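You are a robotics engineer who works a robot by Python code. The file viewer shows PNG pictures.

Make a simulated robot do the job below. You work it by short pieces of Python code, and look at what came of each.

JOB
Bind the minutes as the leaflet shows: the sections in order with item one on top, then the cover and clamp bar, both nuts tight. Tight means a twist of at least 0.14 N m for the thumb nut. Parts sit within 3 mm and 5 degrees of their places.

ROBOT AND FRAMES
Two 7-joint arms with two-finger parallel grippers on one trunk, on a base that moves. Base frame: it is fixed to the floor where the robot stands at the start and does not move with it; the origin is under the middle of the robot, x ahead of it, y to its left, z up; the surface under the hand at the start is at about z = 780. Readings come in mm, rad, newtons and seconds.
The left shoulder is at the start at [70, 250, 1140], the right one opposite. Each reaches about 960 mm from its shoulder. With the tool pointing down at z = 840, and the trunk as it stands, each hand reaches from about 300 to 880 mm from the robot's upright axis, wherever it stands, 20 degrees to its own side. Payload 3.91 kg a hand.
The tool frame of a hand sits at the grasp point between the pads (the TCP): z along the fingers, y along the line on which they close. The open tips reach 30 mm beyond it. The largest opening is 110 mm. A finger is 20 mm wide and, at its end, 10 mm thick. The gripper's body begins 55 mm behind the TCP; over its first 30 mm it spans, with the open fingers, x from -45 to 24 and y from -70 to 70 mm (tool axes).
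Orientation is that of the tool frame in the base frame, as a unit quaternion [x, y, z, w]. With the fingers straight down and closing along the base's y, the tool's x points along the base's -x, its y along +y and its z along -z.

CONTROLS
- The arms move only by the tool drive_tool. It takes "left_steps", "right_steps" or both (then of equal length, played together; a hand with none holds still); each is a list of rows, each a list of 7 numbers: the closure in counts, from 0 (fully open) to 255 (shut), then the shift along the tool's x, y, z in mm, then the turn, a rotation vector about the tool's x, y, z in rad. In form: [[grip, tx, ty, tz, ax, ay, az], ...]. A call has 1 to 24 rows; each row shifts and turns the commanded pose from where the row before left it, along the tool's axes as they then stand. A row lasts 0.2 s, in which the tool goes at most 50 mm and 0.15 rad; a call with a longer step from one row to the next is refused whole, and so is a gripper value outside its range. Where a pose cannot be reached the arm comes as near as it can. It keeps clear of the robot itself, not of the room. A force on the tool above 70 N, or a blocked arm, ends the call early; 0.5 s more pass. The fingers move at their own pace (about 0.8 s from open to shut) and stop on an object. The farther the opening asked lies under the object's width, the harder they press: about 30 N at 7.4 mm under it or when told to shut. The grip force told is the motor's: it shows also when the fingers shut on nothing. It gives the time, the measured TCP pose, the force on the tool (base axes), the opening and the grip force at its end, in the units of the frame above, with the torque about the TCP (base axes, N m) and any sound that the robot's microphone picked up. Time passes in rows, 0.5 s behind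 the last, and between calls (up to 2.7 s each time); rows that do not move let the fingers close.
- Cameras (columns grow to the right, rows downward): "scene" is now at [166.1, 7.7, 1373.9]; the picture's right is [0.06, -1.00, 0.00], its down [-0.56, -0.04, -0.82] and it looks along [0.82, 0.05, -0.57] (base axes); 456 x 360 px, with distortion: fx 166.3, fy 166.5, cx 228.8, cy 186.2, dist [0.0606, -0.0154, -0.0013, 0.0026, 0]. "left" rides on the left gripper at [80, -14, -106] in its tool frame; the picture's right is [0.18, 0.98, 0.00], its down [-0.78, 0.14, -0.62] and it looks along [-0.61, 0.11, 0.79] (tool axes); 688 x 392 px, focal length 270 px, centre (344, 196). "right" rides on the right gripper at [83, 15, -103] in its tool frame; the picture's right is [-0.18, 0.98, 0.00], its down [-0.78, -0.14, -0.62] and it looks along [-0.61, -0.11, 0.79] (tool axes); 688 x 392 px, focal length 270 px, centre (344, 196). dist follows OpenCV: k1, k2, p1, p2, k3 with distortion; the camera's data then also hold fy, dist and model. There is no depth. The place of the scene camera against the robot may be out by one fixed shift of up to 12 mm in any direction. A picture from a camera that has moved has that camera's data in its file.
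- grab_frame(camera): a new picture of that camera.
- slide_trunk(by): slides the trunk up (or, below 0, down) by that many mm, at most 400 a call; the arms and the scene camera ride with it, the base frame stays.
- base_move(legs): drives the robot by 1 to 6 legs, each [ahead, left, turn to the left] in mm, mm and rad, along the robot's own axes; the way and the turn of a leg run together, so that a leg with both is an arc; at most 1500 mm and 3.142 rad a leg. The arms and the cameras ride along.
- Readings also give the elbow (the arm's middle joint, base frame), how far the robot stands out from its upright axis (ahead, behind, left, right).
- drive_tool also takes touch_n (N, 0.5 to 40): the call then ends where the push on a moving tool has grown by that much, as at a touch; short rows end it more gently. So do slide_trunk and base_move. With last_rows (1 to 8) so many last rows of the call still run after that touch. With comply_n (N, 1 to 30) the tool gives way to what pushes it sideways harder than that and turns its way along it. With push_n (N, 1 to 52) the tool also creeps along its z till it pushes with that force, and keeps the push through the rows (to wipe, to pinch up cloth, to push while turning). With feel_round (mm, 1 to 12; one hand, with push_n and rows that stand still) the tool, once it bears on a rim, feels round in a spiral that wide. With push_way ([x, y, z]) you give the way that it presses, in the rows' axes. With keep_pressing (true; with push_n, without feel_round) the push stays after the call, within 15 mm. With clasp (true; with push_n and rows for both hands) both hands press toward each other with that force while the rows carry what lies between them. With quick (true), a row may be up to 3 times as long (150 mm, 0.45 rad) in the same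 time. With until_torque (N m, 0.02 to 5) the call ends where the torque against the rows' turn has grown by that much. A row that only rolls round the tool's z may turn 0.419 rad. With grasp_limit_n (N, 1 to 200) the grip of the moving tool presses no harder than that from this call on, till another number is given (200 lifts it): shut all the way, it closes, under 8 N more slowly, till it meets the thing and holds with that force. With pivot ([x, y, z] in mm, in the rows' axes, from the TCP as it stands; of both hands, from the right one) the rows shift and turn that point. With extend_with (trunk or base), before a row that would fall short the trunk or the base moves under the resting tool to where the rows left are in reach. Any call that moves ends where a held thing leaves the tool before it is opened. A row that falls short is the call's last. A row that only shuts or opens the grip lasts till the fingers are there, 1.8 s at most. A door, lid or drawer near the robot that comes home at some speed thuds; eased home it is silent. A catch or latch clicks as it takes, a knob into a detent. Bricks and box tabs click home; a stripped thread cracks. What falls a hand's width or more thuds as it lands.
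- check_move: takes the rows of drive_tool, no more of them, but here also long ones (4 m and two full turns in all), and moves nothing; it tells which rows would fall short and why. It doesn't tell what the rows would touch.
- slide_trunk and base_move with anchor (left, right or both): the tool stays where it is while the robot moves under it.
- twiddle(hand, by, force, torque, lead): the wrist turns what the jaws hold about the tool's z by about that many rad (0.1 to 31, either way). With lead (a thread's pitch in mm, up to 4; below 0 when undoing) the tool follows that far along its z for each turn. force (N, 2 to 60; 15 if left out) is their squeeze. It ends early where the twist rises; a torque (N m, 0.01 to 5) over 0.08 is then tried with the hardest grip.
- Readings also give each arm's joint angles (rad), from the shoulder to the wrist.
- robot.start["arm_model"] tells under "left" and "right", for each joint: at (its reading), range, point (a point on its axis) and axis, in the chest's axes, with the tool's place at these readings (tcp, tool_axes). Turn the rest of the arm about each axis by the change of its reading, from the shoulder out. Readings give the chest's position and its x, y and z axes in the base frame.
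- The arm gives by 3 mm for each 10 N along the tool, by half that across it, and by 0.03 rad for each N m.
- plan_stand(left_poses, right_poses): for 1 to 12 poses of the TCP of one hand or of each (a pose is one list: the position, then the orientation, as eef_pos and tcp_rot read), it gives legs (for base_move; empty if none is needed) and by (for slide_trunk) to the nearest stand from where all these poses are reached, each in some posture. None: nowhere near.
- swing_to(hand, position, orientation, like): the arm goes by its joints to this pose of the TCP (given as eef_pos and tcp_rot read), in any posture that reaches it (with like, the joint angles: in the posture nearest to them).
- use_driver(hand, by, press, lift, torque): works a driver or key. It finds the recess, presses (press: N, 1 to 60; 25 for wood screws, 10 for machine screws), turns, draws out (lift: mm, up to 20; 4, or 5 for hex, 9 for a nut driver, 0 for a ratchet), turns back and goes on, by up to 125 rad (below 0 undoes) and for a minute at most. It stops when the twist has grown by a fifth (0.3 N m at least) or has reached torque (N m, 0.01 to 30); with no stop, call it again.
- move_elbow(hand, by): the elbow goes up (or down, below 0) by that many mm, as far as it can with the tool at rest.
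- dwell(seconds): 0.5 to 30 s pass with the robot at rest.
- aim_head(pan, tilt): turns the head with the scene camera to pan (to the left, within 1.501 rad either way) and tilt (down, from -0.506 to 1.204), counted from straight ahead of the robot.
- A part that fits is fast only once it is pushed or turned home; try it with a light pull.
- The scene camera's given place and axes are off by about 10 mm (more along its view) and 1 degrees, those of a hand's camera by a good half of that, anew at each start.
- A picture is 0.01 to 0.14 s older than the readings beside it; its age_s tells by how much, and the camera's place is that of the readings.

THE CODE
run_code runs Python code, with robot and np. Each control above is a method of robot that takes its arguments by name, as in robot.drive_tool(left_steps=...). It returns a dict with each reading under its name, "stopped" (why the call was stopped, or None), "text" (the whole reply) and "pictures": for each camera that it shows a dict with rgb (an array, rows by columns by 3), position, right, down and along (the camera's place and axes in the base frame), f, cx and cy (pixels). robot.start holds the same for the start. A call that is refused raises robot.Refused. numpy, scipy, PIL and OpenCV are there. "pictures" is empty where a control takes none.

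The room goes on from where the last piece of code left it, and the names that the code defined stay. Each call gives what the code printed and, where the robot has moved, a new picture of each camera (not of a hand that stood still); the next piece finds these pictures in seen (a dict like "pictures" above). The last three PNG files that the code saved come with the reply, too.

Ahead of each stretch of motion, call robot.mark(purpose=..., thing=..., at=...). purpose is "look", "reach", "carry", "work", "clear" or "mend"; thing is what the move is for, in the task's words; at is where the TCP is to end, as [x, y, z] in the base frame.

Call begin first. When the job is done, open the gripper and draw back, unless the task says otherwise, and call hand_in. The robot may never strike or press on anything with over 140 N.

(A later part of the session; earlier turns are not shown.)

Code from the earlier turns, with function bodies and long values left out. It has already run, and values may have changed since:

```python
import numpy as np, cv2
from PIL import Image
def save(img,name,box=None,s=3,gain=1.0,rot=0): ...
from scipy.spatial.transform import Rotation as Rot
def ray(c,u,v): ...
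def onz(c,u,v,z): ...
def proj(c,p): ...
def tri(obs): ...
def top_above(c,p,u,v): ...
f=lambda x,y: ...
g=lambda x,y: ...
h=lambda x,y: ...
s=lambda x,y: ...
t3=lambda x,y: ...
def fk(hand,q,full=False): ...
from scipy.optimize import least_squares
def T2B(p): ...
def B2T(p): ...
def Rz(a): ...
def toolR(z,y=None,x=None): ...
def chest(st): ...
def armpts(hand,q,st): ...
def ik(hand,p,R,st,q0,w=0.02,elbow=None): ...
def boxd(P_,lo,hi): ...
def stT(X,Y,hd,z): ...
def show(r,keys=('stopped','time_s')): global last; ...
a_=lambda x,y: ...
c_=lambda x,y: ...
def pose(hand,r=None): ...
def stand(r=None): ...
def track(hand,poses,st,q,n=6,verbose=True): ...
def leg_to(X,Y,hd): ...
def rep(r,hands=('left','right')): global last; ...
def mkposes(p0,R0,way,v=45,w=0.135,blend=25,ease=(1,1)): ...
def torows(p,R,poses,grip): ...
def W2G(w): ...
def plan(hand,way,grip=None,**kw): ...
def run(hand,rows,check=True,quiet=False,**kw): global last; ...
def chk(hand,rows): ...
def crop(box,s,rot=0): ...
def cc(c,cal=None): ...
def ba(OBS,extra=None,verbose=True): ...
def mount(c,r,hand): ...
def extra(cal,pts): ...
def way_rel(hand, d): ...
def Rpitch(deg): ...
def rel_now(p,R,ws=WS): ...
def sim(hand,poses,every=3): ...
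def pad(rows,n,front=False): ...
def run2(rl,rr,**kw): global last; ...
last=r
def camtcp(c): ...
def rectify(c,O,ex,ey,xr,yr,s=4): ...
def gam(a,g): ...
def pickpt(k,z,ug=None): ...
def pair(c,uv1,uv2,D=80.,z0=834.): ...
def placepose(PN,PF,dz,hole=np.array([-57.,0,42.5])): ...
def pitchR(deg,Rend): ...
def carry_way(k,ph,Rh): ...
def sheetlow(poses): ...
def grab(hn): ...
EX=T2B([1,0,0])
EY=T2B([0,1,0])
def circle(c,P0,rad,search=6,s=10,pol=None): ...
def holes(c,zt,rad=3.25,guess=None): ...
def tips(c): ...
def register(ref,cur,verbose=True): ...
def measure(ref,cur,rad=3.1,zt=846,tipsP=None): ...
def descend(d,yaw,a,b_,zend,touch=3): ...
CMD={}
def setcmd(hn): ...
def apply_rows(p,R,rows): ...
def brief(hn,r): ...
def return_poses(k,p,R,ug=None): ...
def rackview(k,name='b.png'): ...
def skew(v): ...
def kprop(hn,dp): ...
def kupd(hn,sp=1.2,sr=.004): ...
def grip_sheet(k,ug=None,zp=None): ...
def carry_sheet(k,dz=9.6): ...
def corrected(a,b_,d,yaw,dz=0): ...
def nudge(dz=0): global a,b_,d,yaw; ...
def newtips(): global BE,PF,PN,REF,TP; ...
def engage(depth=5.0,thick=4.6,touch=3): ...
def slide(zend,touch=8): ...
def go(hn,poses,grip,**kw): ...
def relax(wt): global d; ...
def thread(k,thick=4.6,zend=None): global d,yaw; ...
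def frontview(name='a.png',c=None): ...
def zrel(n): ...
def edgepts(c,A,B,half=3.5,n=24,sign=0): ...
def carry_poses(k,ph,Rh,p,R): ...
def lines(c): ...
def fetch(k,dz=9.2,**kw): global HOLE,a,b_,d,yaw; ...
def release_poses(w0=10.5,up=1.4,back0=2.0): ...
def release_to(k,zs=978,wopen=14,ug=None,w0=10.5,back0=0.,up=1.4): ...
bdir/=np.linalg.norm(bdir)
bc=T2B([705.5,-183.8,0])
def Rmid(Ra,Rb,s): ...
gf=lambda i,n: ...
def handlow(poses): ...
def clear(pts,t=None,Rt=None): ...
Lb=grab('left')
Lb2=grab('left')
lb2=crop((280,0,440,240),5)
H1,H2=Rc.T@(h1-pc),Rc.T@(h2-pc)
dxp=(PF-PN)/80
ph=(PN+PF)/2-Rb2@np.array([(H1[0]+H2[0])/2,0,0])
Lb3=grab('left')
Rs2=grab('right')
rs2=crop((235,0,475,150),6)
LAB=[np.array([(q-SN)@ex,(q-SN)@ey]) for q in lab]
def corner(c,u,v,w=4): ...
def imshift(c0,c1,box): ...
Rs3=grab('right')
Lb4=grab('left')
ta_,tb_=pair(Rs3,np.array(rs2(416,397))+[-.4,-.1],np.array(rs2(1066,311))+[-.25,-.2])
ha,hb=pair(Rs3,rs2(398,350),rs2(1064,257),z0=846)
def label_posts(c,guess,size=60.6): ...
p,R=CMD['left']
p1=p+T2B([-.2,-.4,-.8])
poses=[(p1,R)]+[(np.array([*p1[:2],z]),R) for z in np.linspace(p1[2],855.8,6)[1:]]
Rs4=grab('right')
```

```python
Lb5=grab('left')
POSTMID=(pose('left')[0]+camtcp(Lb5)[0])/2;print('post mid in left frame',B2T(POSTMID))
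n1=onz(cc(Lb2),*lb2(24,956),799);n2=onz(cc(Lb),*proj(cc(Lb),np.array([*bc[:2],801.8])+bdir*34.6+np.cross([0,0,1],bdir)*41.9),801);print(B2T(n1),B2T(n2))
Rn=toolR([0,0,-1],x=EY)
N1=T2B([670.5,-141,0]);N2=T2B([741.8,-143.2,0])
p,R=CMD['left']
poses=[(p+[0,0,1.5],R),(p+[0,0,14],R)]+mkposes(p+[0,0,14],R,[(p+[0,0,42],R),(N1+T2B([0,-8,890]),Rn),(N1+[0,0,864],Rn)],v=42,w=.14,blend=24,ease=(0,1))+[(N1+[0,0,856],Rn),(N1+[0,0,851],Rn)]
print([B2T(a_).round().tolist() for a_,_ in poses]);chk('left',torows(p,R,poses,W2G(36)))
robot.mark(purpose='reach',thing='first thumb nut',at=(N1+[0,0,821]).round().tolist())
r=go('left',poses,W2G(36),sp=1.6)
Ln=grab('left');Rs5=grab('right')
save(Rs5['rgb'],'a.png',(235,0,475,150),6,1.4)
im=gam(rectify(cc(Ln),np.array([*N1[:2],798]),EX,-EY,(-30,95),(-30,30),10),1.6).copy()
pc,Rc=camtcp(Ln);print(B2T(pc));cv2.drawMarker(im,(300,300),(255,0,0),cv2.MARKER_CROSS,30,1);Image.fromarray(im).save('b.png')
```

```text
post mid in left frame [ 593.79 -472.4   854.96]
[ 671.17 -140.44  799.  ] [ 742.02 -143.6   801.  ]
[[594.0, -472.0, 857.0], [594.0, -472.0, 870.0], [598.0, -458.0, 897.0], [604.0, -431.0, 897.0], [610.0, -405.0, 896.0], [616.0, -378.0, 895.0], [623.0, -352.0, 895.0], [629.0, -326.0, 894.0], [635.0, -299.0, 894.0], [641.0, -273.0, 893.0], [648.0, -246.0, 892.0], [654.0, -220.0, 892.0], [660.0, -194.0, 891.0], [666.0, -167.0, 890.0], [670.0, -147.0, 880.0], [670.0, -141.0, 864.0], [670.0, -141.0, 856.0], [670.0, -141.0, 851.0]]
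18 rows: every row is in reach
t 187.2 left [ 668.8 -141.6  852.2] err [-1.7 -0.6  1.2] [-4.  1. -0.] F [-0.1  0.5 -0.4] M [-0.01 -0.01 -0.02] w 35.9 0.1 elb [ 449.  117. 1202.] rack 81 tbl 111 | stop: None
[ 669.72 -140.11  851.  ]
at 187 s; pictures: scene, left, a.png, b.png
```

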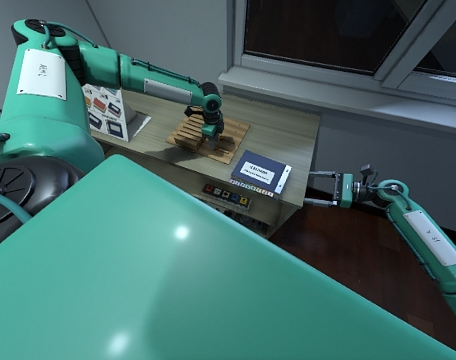

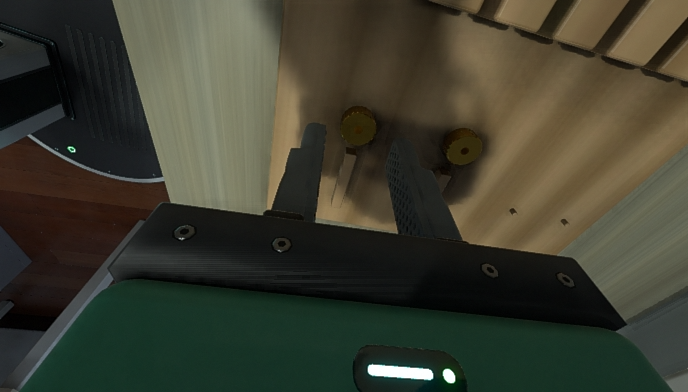

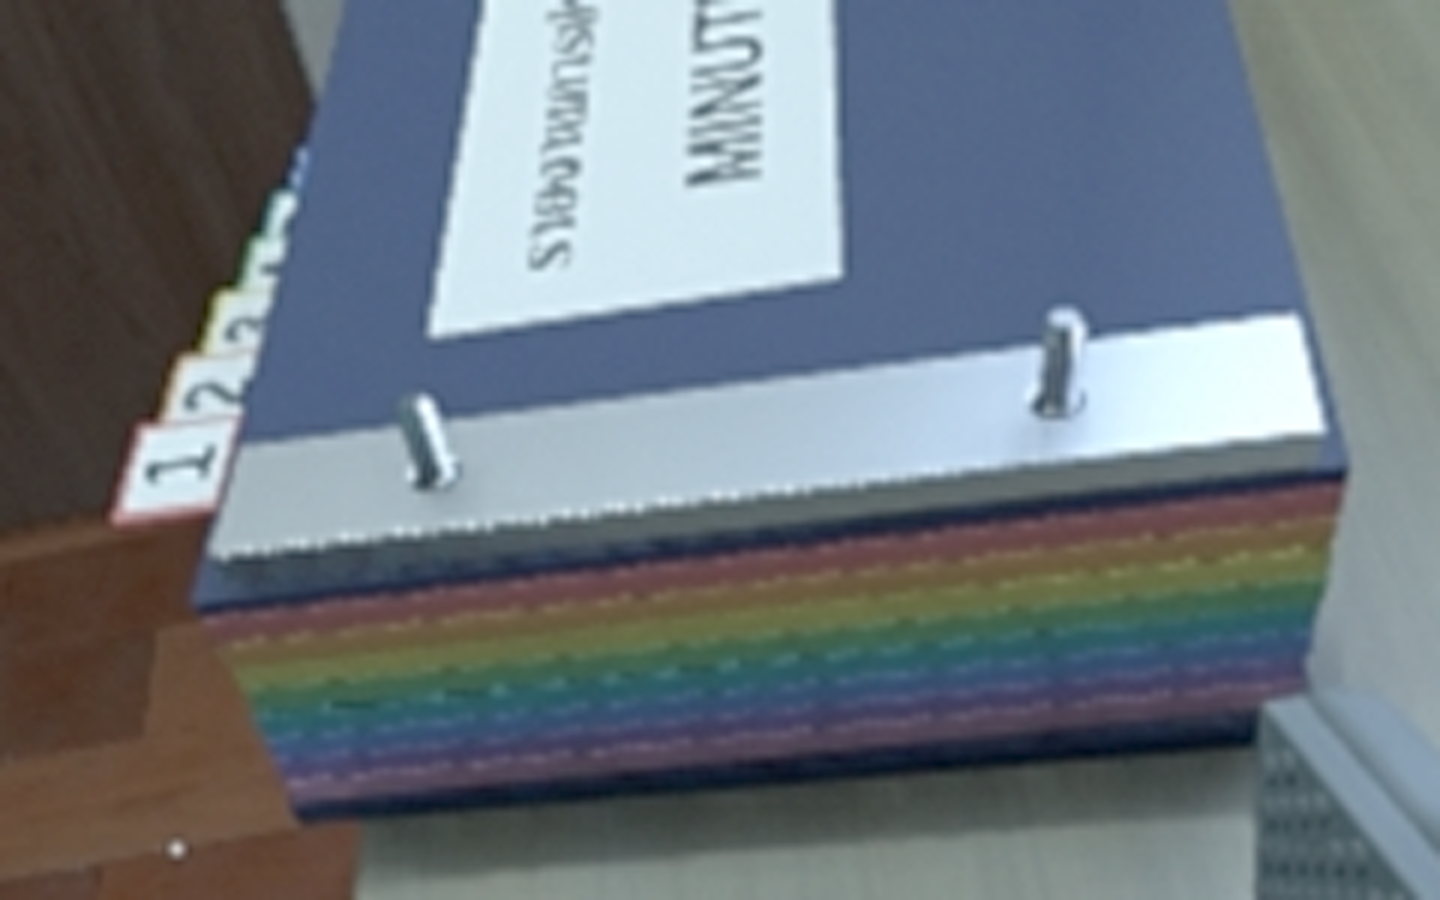

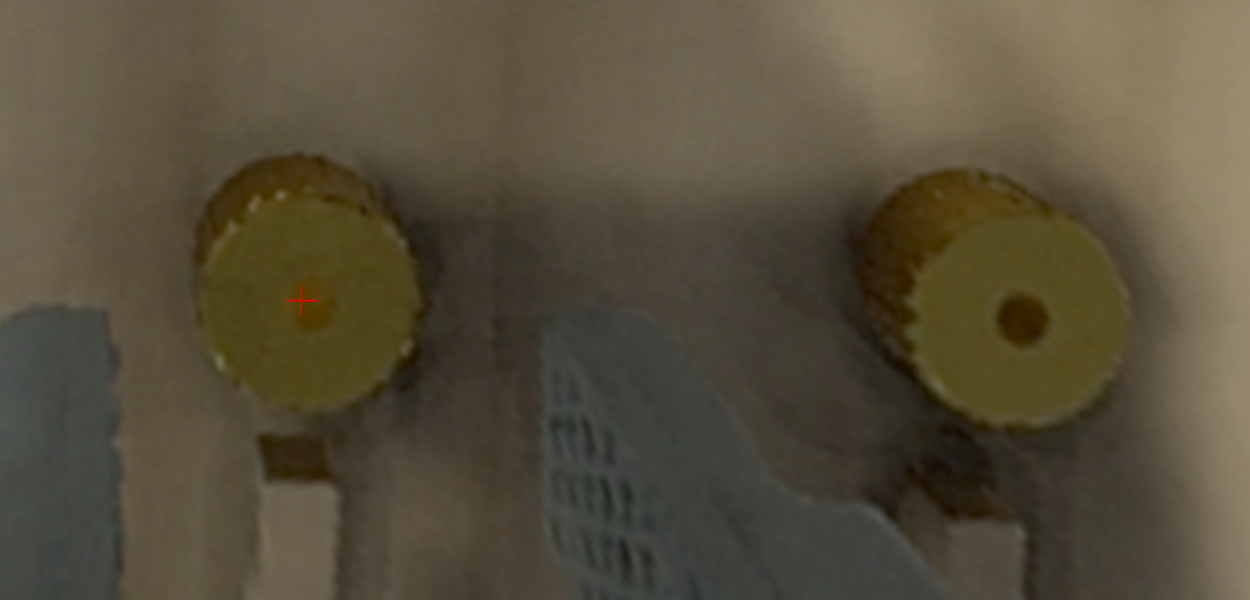

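```python
def grip_nut(N,z=822.3):
    p,R=CMD['left'];pg=np.array([*N[:2],z])
    poses=mkposes(p,R,[(np.array([*pg[:2],838]),Rn),(pg,Rn)],v=13,blend=5);n=len(poses)
    return go('left',poses+[poses[-1]],lambda i,_:W2G(34) if i<n else 255)
r=grip_nut(T2B([670.6,-141.2,0]))
Ln2=grab('left');print(B2T(camtcp(Ln2)[0]))
assert 19<r['left_grip_width']<23
PFL=POSTMID+dxp*39.8;PNL=POSTMID-dxp*40.2
def carry_nut(Pp,name,zh=878):
    p,R=CMD['left'];ph=np.array([*Pp[:2],zh])
    poses=mkposes(p,R,[(np.array([*p[:2],zh+14]),R),(ph+[0,0,22],Rn),(ph+[0,0,12],Rn)],v=42,blend=24)+[(ph+[0,0,5],Rn),(ph,Rn)]
    t=robot.check_move(left_steps=torows(p,R,poses,255))['text'];assert 'every row is in reach' in t,t
    robot.mark(purpose='carry',thing=name,at=(ph-[0,0,8]).round().tolist())
    return go('left',poses,255)
r=carry_nut(PFL,'first thumb nut',880)
Ln3=grab('left');Rs6=grab('right')
save(Rs6['rgb'],'a.png',(340,0,470,100),10,1.4)
save(Ln3['rgb'],'b.png',(270,80,450,210),8,1.6)
save(Ln2['rgb'],'c.png',(300,100,420,200),8,2.0)
```

```text
t 189.4 left [ 669.5 -142.8  823.8] err [-1.1 -1.6  1.5] [-4. -2. -2.] F [ 0.6 -1.7  3.2] M [-0.02 -0.01 -0.01] w 19.4 29.5 elb [ 458.  108. 1190.] rack 59 tbl 82 | stop: None
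[ 668.05 -141.2   824.03]
t 193.3 left [ 634.  -477.1  879.5] err [ 0.7  0.3 -0.5] [-1. -1. -0.] F [-0.1  0.2 -0.7] M [-0.02 -0.03 -0.01] w 19.4 30.0 elb [ 576. -132. 1199.] rack 298 tbl 138 | stop: None
at 193 s; pictures: scene, left, a.png, b.png, c.png
```

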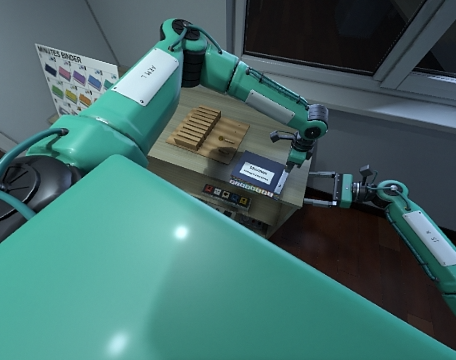

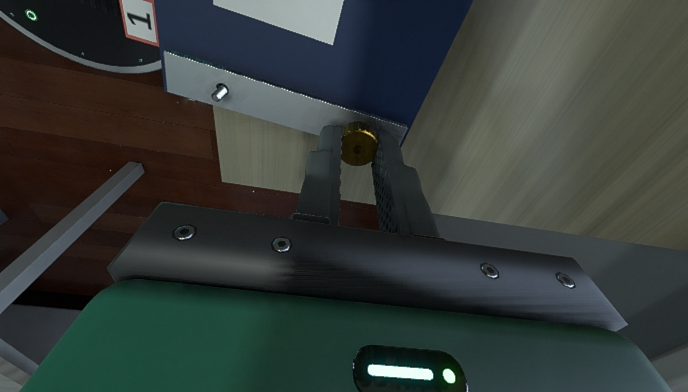

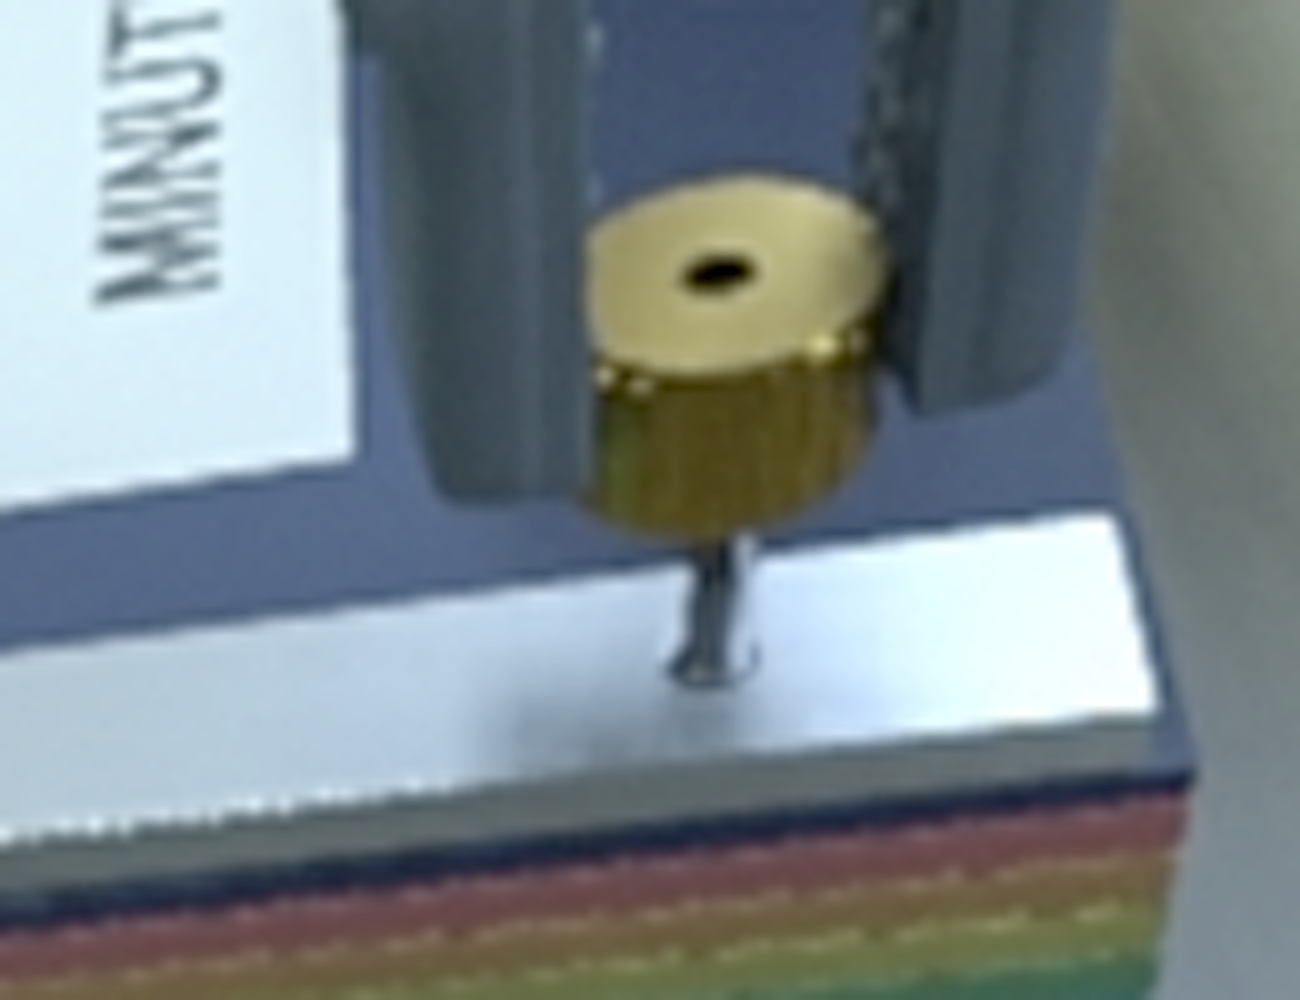

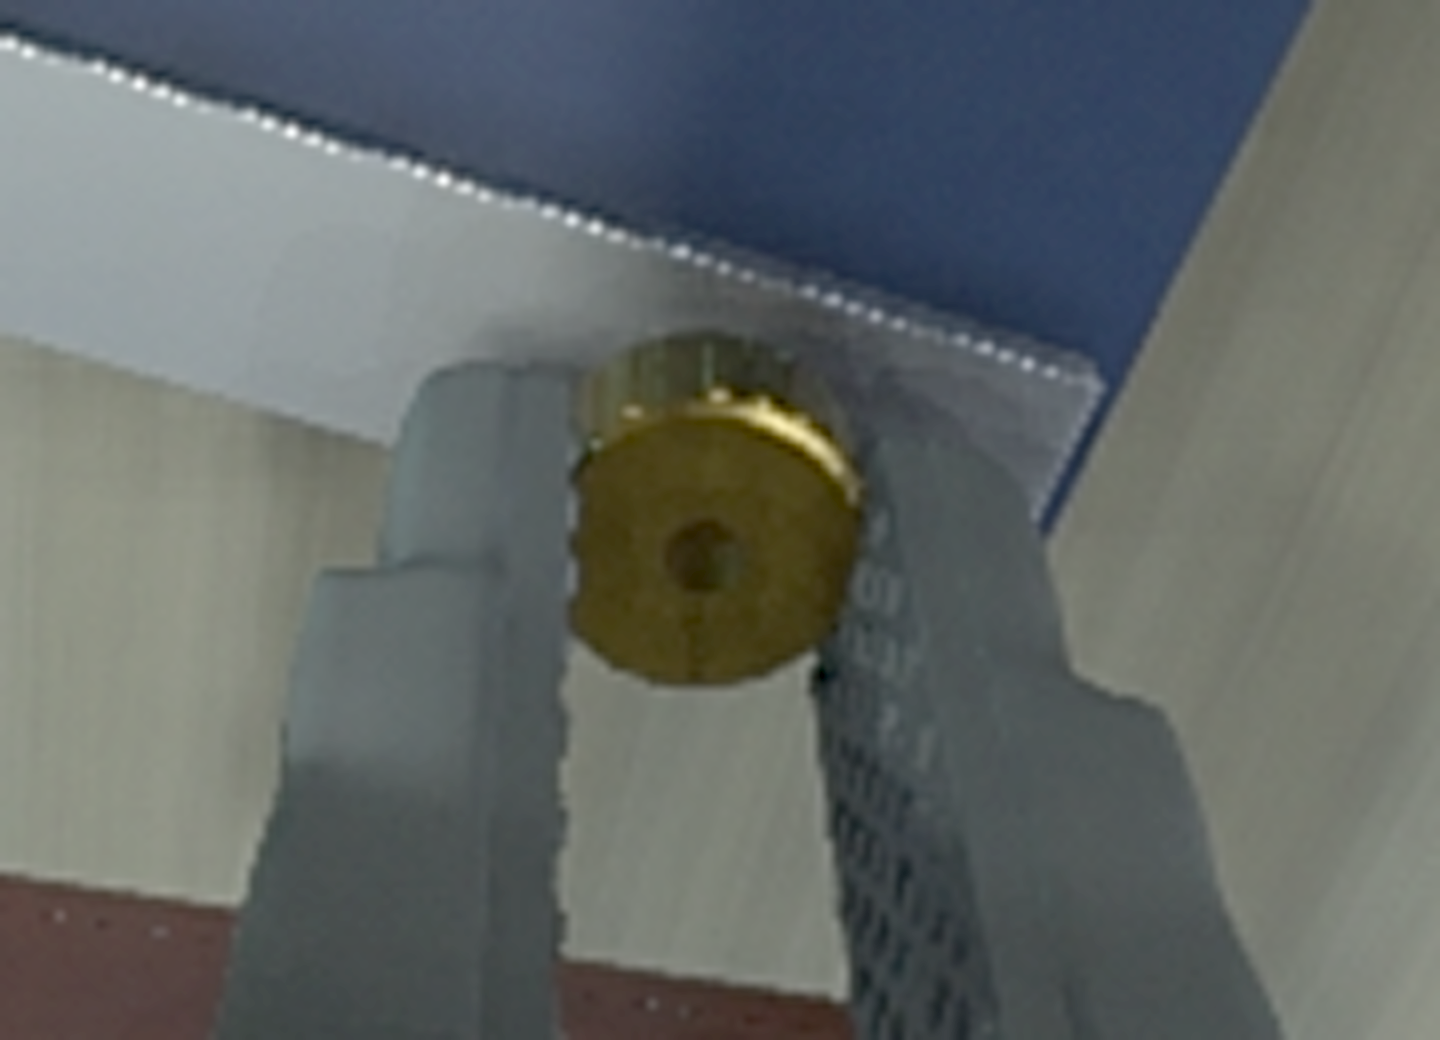

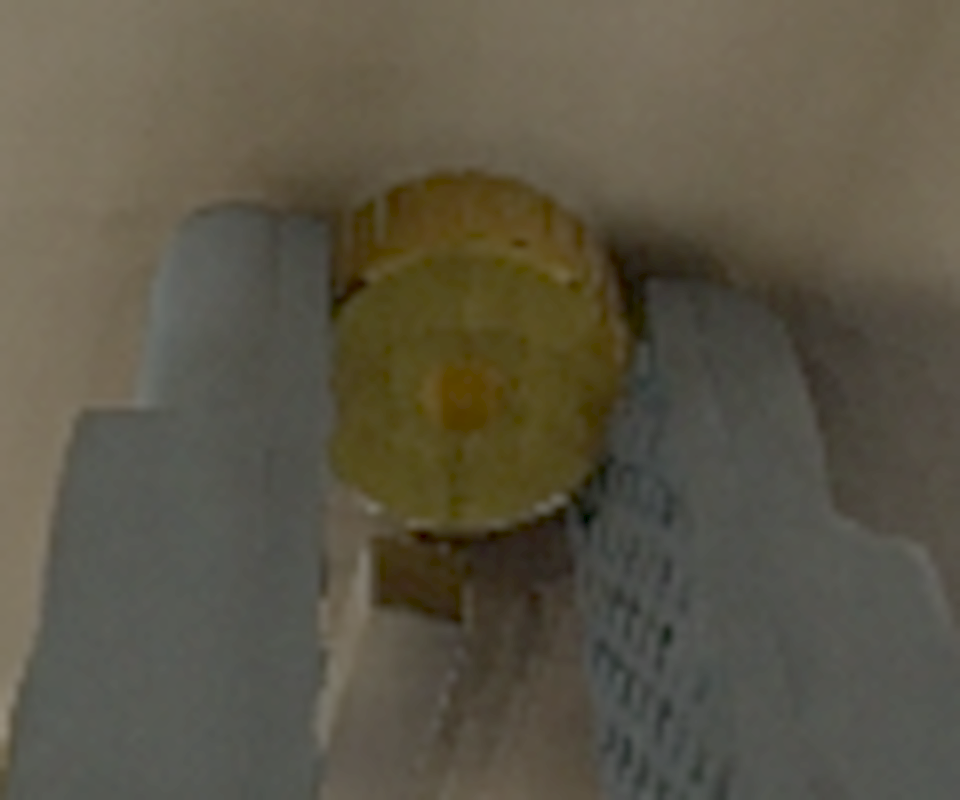

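```python
save(Ln3['rgb'],'a.png',(150,30,250,115),12,1.3)
save(Ln3['rgb'],'b.png',(310,20,430,160),8,1.5)
tN,tF=pair(Rs5,rs2(416,400),rs2(1066,315))
bo=pair(Rs5,rs2(212,556),rs2(1326,433),D=140,z0=828);bi=pair(Rs5,rs2(243,442),rs2(1297,314),D=140,z0=828)
ex=(tF-tN)/80;ey=np.cross([0,0,1],ex);loc=lambda q:np.array([(q-tN)@ex,(q-tN)@ey,q[2]-tN[2]])
print([loc(q) for q in bo+bi])
print([loc(onz(cc(Rs5),*rs2(*xy),tN[2]-12)) for xy in ((212,556),(1326,433),(243,442),(1297,314),(433,476),(1058,402))])
print('cover',[loc(q) for q in pair(Rs5,rs2(192,603),rs2(1347,463),D=148,z0=824)])
```

```text
[array([-30.61, -10.19, -11.55]), array([109.39, -11.26, -11.55]), array([-30.68,  13.36, -11.72]), array([109.31,  11.88, -11.72])]
[array([-30.92,  -9.61, -12.  ]), array([109.55, -10.69, -12.  ]), array([-30.87,  13.77, -12.  ]), array([109.41,  12.28, -12.  ]), array([ -1.56,   1.34, -12.  ]), array([ 79.6 ,   0.91, -12.  ])]
cover [array([-35.23, -12.67, -16.65]), array([112.75, -10.51, -16.65])]
at 193 s; pictures: a.png, b.png
```

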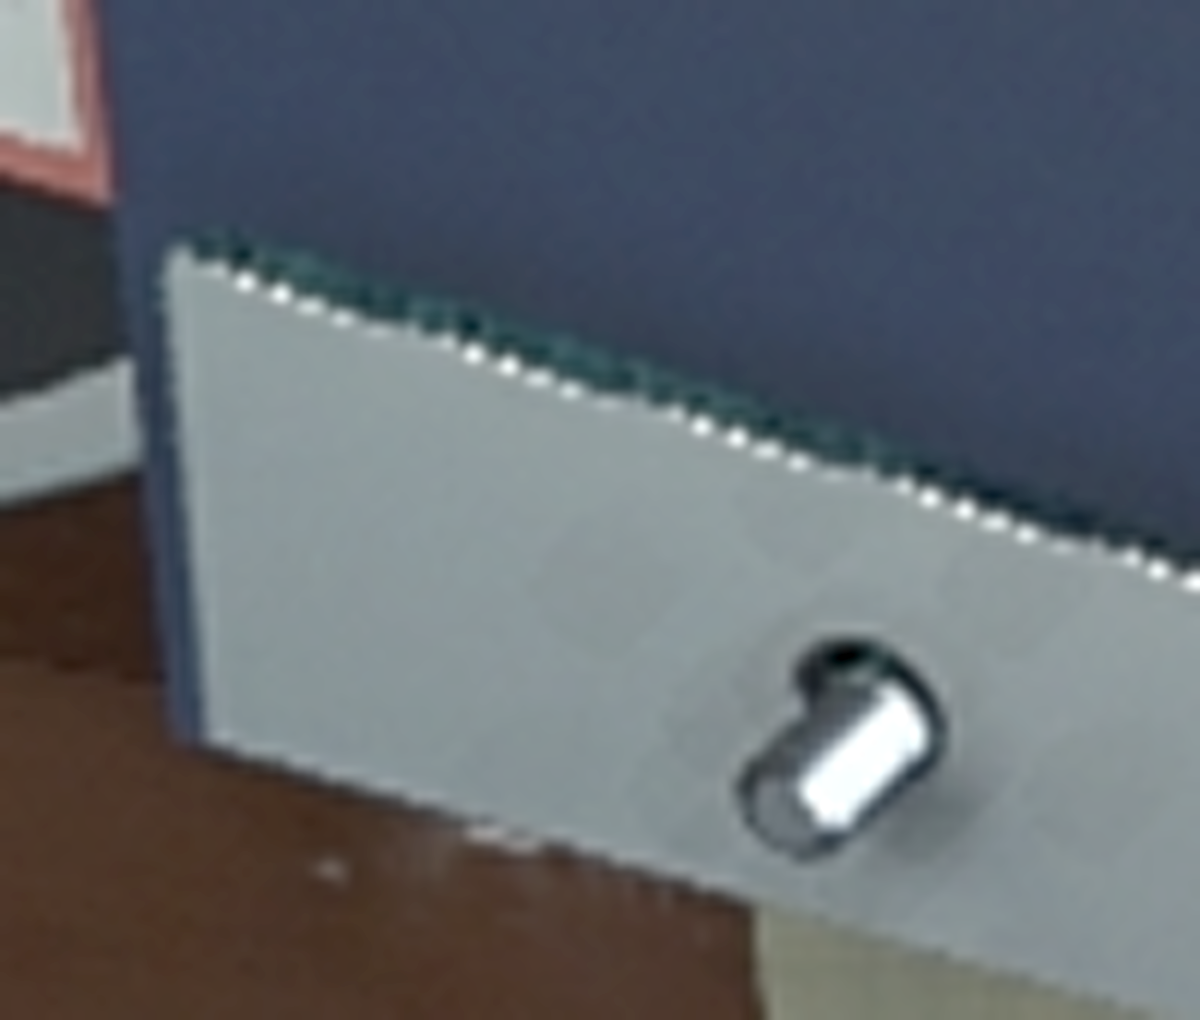

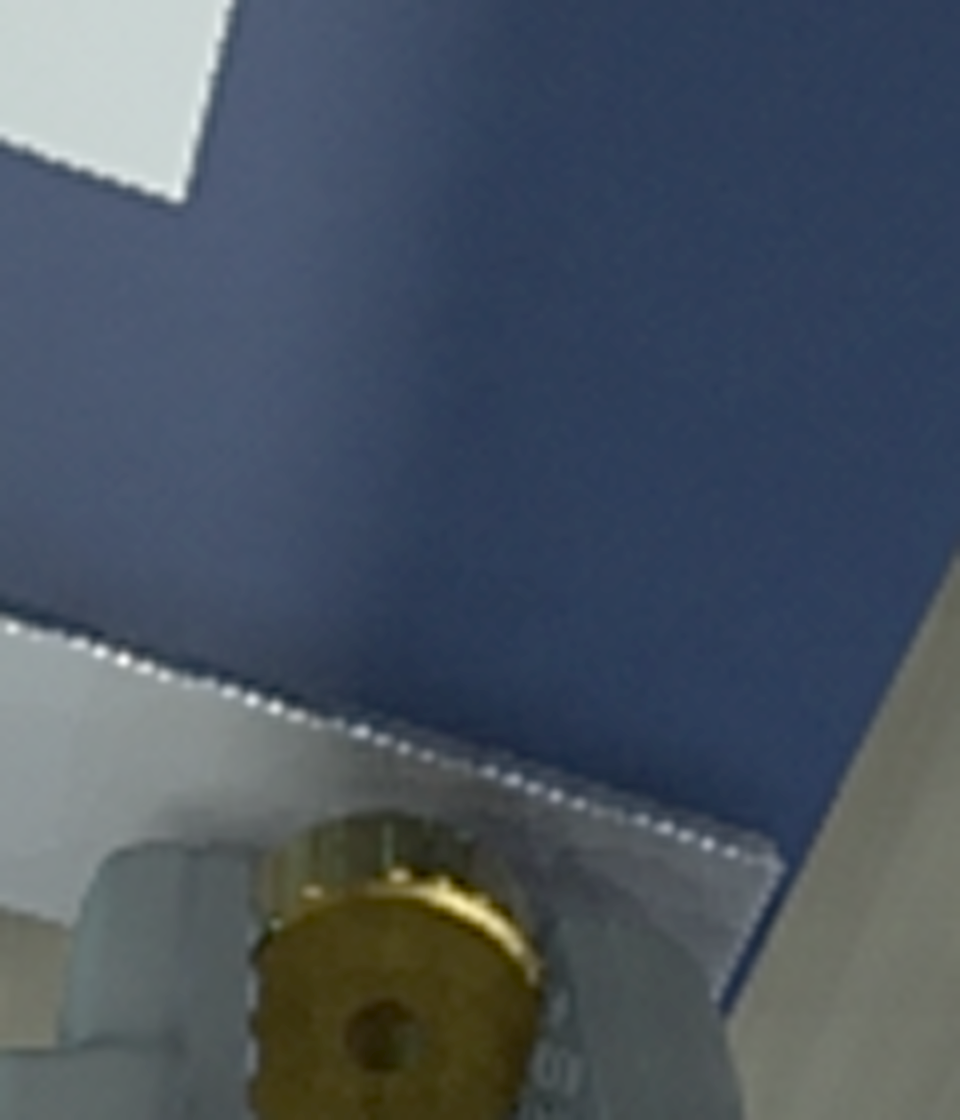

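```python
W=lambda x,y,z:tN+ex*x+ey*y+np.array([0,0,z])
MODEL=dict(ni=W(-30.7,13.0,-11.7),no=W(-30.6,-10.0,-11.7),fi=W(109.3,11.6,-11.7),fo=W(109.4,-11.2,-11.7),tN=tN,tF=tF,labF=onz(cc(Rs5),*rs2(844,276),tN[2]-16.4),labN=onz(cc(Rs5),*rs2(429,339),tN[2]-16.4))
def fitcam(c,obs):
    def mod(x):
        k=dict(c);Q=Rot.from_rotvec(x[3:]).as_matrix();k['position']=c['position']+x[:3]
        for n_ in ('right','down','along'): k[n_]=Q@c[n_]
        return k
    res=lambda x:np.r_[np.concatenate([(proj(cc(mod(x)),MODEL[n_])-uv)/.4 for n_,uv in obs.items()]),x[:3]/5,x[3:]/.005]
    s=least_squares(res,np.zeros(6));print('fit',B2T(s.x[:3]),(s.x[3:]*1000).round(),'res px',(res(s.x)[:-6]*.4).round(1));return mod(s.x)
def nutoffset(Lc,obs,uvL,Rc_,uvR,post):
    k=fitcam(Lc,obs);s1=imshift(Rs5,Rc_,(262,98,330,140))[0];s2=imshift(Rs5,Rc_,(400,86,462,112))[0];sh=s2 if post is tF else s1;print('obs shift',s1,s2)
    Pn,e=tri([(cc(k),*uvL),(cc(Rs5),*(np.array(uvR)-sh))]);print('nut top',B2T(Pn),e,'to post',B2T(post-Pn));return post-Pn,k
ca=crop((150,30,250,115),12);cb_=crop((310,20,430,160),8);co=crop((340,0,470,100),10)
dn,kL=nutoffset(Ln3,dict(ni=ca(170,250),no=ca(203,740),tN=ca(790,810),fi=cb_(785,862),labF=cb_(184,207)),cb_(385,1036),Rs6,co(718,273),tF)
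Pn=tF-dn;pc,Rc=camtcp(kL);print('nut top in tool',Rc.T@(Pn-pc))
e0=onz(cc(Rs6),*co(700,378),Pn[2]);print('nut side',B2T(top_above(cc(Rs6),e0,*co(695,541)))-B2T(e0))
```

```text
fit [-0.67  3.05  0.19] [ 6.  3. -2.] res px [-0.7 -1.6  1.   0.6  0.4  1.4 -0.6  0.1 -0.  -0.4]
obs shift [ 0.54 -0.74] [-0.16 -0.8 ]
nut top [ 633.25 -472.7   853.67] [0.1, 0.1] to post [  0.58  -2.41 -15.76]
nut top in tool [ 0.05  0.39 26.66]
nut side [  0.07  -0.02 -11.28]
at 193 s; pictures: none, as the robot has not moved
```

```python
OBS_R=dict(ni=rs2(243,442),no=rs2(212,556),fi=rs2(1297,314),fo=rs2(1326,433),tN=rs2(416,400),tF=rs2(1066,315),labF=rs2(844,276),labN=rs2(429,339),hN=rs2(433,476),hF=rs2(1058,402))
def joint(views):
    def model(x):
        Q=Rz(x[3]);ex_=Q@ex;ey_=Q@ey;o_=tN+x[:3];B=lambda i,j:o_+ex_*i+ey_*j
        M=dict(ni=B(-30,x[4]),no=B(-30,-x[4]),fi=B(110,x[4]),fo=B(110,-x[4]),hN=B(0,0),hF=B(80,0))
        M['tN']=B(x[5],x[6])+[0,0,x[8]];M['tF']=B(80+x[5],x[7])+[0,0,x[8]]
        M['labF']=B(x[9],x[10])-[0,0,x[13]];M['labN']=B(x[11],x[12])-[0,0,x[13]];return M
    def mod(c,y):
        k=dict(c);Q=Rot.from_rotvec(y[3:]).as_matrix();k['position']=c['position']+y[:3]
        for n_ in ('right','down','along'): k[n_]=Q@c[n_]
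        return k
    x0=np.r_[0,1,-11.7,0,11,0,0,0,11.7,53,39,-7.5,39,4.5,np.zeros(6*len(views))]
    def res(x):
        M=model(x);e=[(proj(cc(Rs5),M[n_])-uv)/.4 for n_,uv in OBS_R.items()]
        for i,(c,obs) in enumerate(views):
            y=x[14+6*i:20+6*i];k=cc(mod(c,y));e+=[(proj(k,M[n_])-uv)/.4 for n_,uv in obs.items()]
        e.append(np.r_[x[5:8]/.5,(x[4]-11)/.5,(x[13]-4.3)/.5])
        for i in range(len(views)): e.append(np.r_[x[14+6*i:17+6*i]/5,x[17+6*i:20+6*i]/.005])
        return np.concatenate(e)
    s=least_squares(res,x0);print('x',s.x[:14],'\nres px',(res(s.x)*.4).round(1)[:20+2*sum(len(o) for _,o in views)])
    return model(s.x),[mod(c,s.x[14+6*i:20+6*i]) for i,(c,_) in enumerate(views)]
obsL=dict(ni=ca(170,250),no=ca(203,740),tN=ca(790,810),fi=cb_(785,862),labF=cb_(184,207),hN=ca(868,708))
MODEL,(kL,)=joint([(Ln3,obsL)])
Pn,e=tri([(cc(kL),*cb_(385,1036)),(cc(Rs5),*(np.array(co(718,273))-[-.16,-.8]))]);dn=MODEL['tF']-Pn;print(B2T(dn),e)
```

```text
x [ -0.45   0.81 -11.4   -0.01  11.1    0.45  -0.43  -0.03  11.35  53.37  39.25  -7.49  37.32   4.47] 
res px [-0.3  0.7 -0.2 -0.1  0.4  0.3 -0.1 -0.3 -0.2 -0.1 -0.3  0.   0.  -0.1  0.  -0.   0.8 -0.2 -0.2 -0.  -0.7 -0.5  0.5  0.1  0.2 -0.1 -0.2  0.1 -0.   0.   0.4
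  0.4]
[  0.56  -1.8  -16.08] [0.0, 0.0]
at 193 s; pictures: none, as the robot has not moved
```

```python
robot.mark(purpose='work',thing='first thumb nut',at=[*PFL[:2].round().tolist(),862])
p,R=CMD['left'];p1=p+np.array([dn[0],dn[1],-1.0])
poses=[(p1,R)]+[(p1-[0,0,1.7*(i+1)],R) for i in range(5)]
r=go('left',poses,255,touch_n=3)
Ln4=grab('left');Rs7=grab('right')
save(Rs7['rgb'],'a.png',(340,0,470,100),10,1.4)
save(Ln4['rgb'],'b.png',(140,20,430,170),5,1.4)
```

```text
t 195.1 left [ 634.7 -479.4  872.1] err [0. 0. 0.] [-4. -2. -2.] F [ 0.3 -1.8 -1.2] M [-0.04  0.02  0.01] w 19.4 29.7 elb [ 576. -132. 1193.] rack 293 tbl 131 | stop: stopped in row 6 (left hand): the force on the tool changed by as much as was asked; the commanded pose now lies on the row's line, as far along as the tool got
at 195 s; pictures: scene, left, a.png, b.png
```

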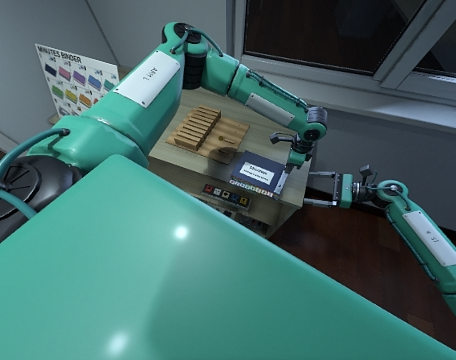

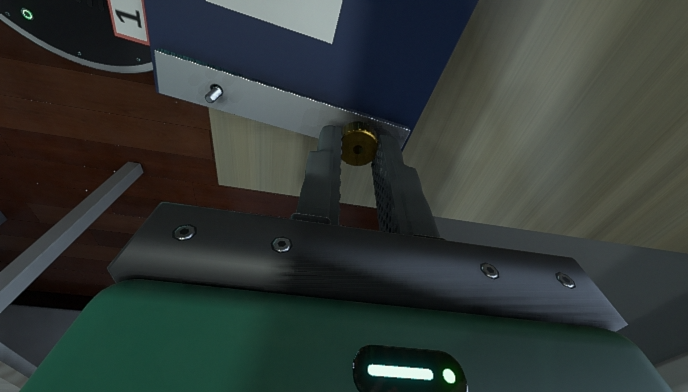

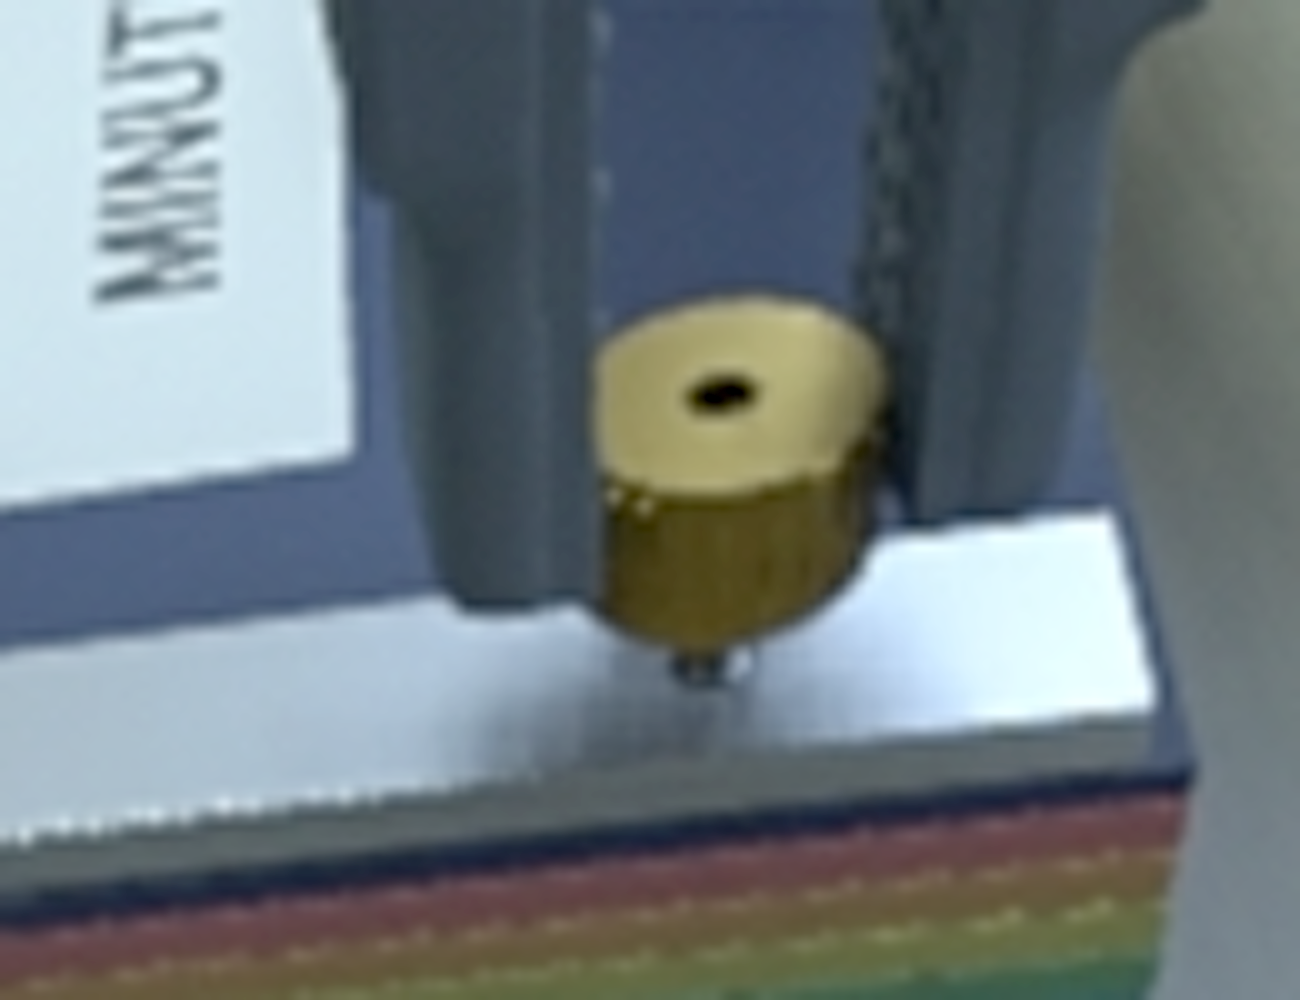

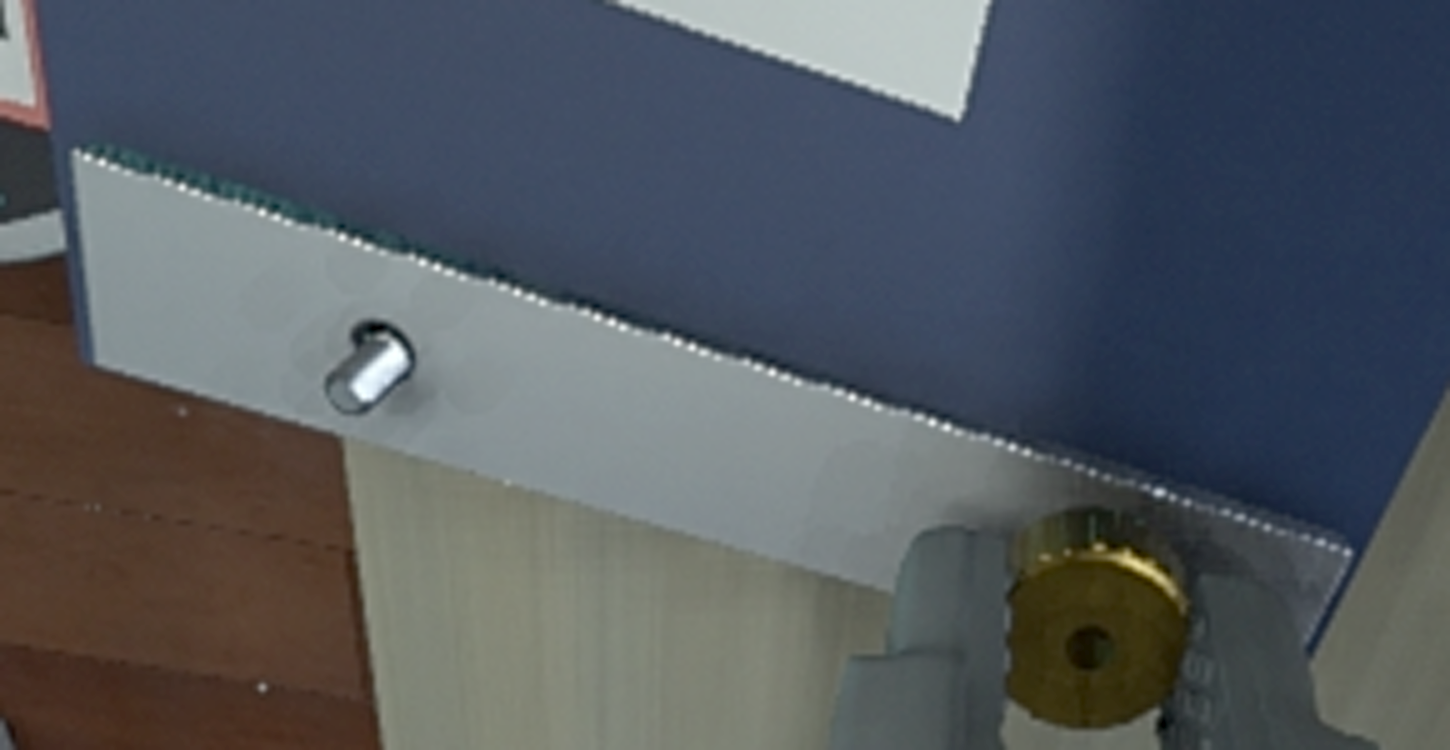

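```python
cl=crop((140,20,430,170),5)
dn,kL=nutoffset(Ln4,dict(ni=cl(73,150),no=cl(92,362),tN=cl(347,396),fi=cl(1353,552),labF=cl(961,122),hN=cl(382,349)),cl(1090,648),Rs7,co(722,393),tF)
print('to model tip',B2T(MODEL['tF']-(tF-dn)))
```

```text
fit [-0.06  3.33 -0.06] [ 1.  1. -1.] res px [-0.7 -0.6  0.6  0.4 -0.  -0.4 -0.1 -0.1 -0.   0.3  0.4  0.5]
obs shift [ 0.08 -0.81] [-0.45 -0.92]
nut top [ 633.48 -474.96  846.74] [0.0, 0.0] to post [ 0.35 -0.14 -8.83]
to model tip [ 0.18 -0.01 -8.88]
at 195 s; pictures: none, as the robot has not moved
```

```python
print([l for l in last['text'].split('\n') if 'allow' in l])
rows=[[255,0,0,0,0,0,a0] for a0 in (.2,.4,.4,.4,.4,.4,.3)]
r=robot.drive_tool(left_steps=rows,push_n=4,until_torque=.12);rep(r,('left',));setcmd('left')
Rs8=grab('right');save(Rs8['rgb'],'a.png',(340,0,470,100),10,1.4)
```

```text
["left joints allow a turn about the tool's z of: [2.793, -3.142]"]
t 197.1 stopped None stand [  65. -410.] -10.3 1201.3
left pT [ 633.32 -475.76  866.3 ] xT [0.602, -0.799, -0.002] zT [0.002, 0.004, -1.0] F [-1.67  2.65  4.3 ] M [0.1  0.01 0.05] w 19.4 gf 30.4
   q [ 1.52  0.35 -1.88  1.62  1.5  -1.25 -2.6 ] elbow [ 573. -129. 1177.] {'leaf': 368, 'rack': 280, 'table': 125, 'back': 391, 'sill': 332, 'lwall': 803}
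["left joints allow a turn about the tool's z of: [0.349, -5.585]"]
at 197 s; pictures: scene, left, a.png
```

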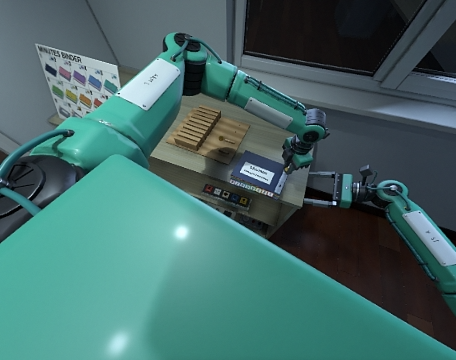

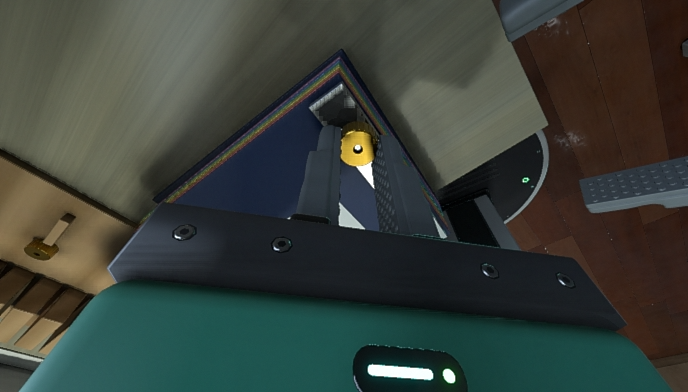

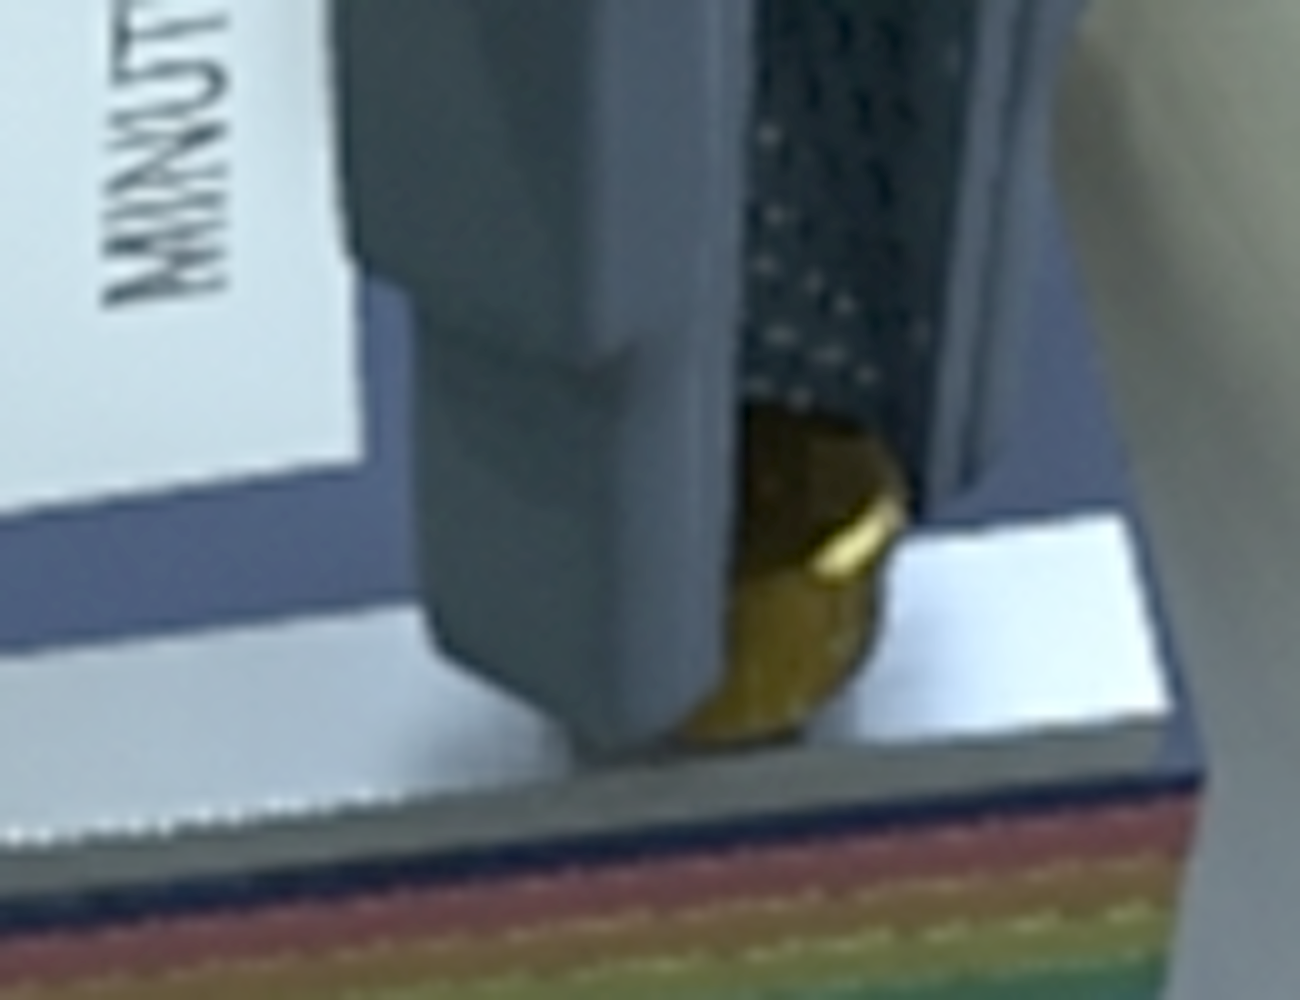

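```python
robot.mark(purpose='work',thing='first thumb nut',at=[*PFL[:2].round().tolist(),863])
r=robot.twiddle(hand='left',by=31,force=15,torque=.2,lead=.8);rep(r,('left',));setcmd('left')
Rs9=grab('right');save(Rs9['rgb'],'a.png',(235,0,475,150),6,1.4)
Ln5=grab('left');save(Ln5['rgb'],'b.png',(280,80,440,210),7,1.5)
```

```text
t 258.4 stopped None stand [  65. -410.] -10.3 1201.2
left pT [ 633.76 -478.23  865.1 ] xT [0.59, -0.807, -0.001] zT [-0.005, -0.002, -1.0] F [-0.7  -0.07 -0.6 ] M [-0.02  0.05  0.01] w 31.8 gf 0.2
   q [ 1.18  0.37 -1.42  1.61  1.21 -1.58 -2.69] elbow [ 545. -114. 1059.] {'leaf': 337, 'rack': 177, 'table': 123, 'back': 391, 'sill': 332, 'lwall': 788}
['fingers rolled: 18.85', 'strokes: 7']
at 258 s; pictures: scene, left, a.png, b.png
```

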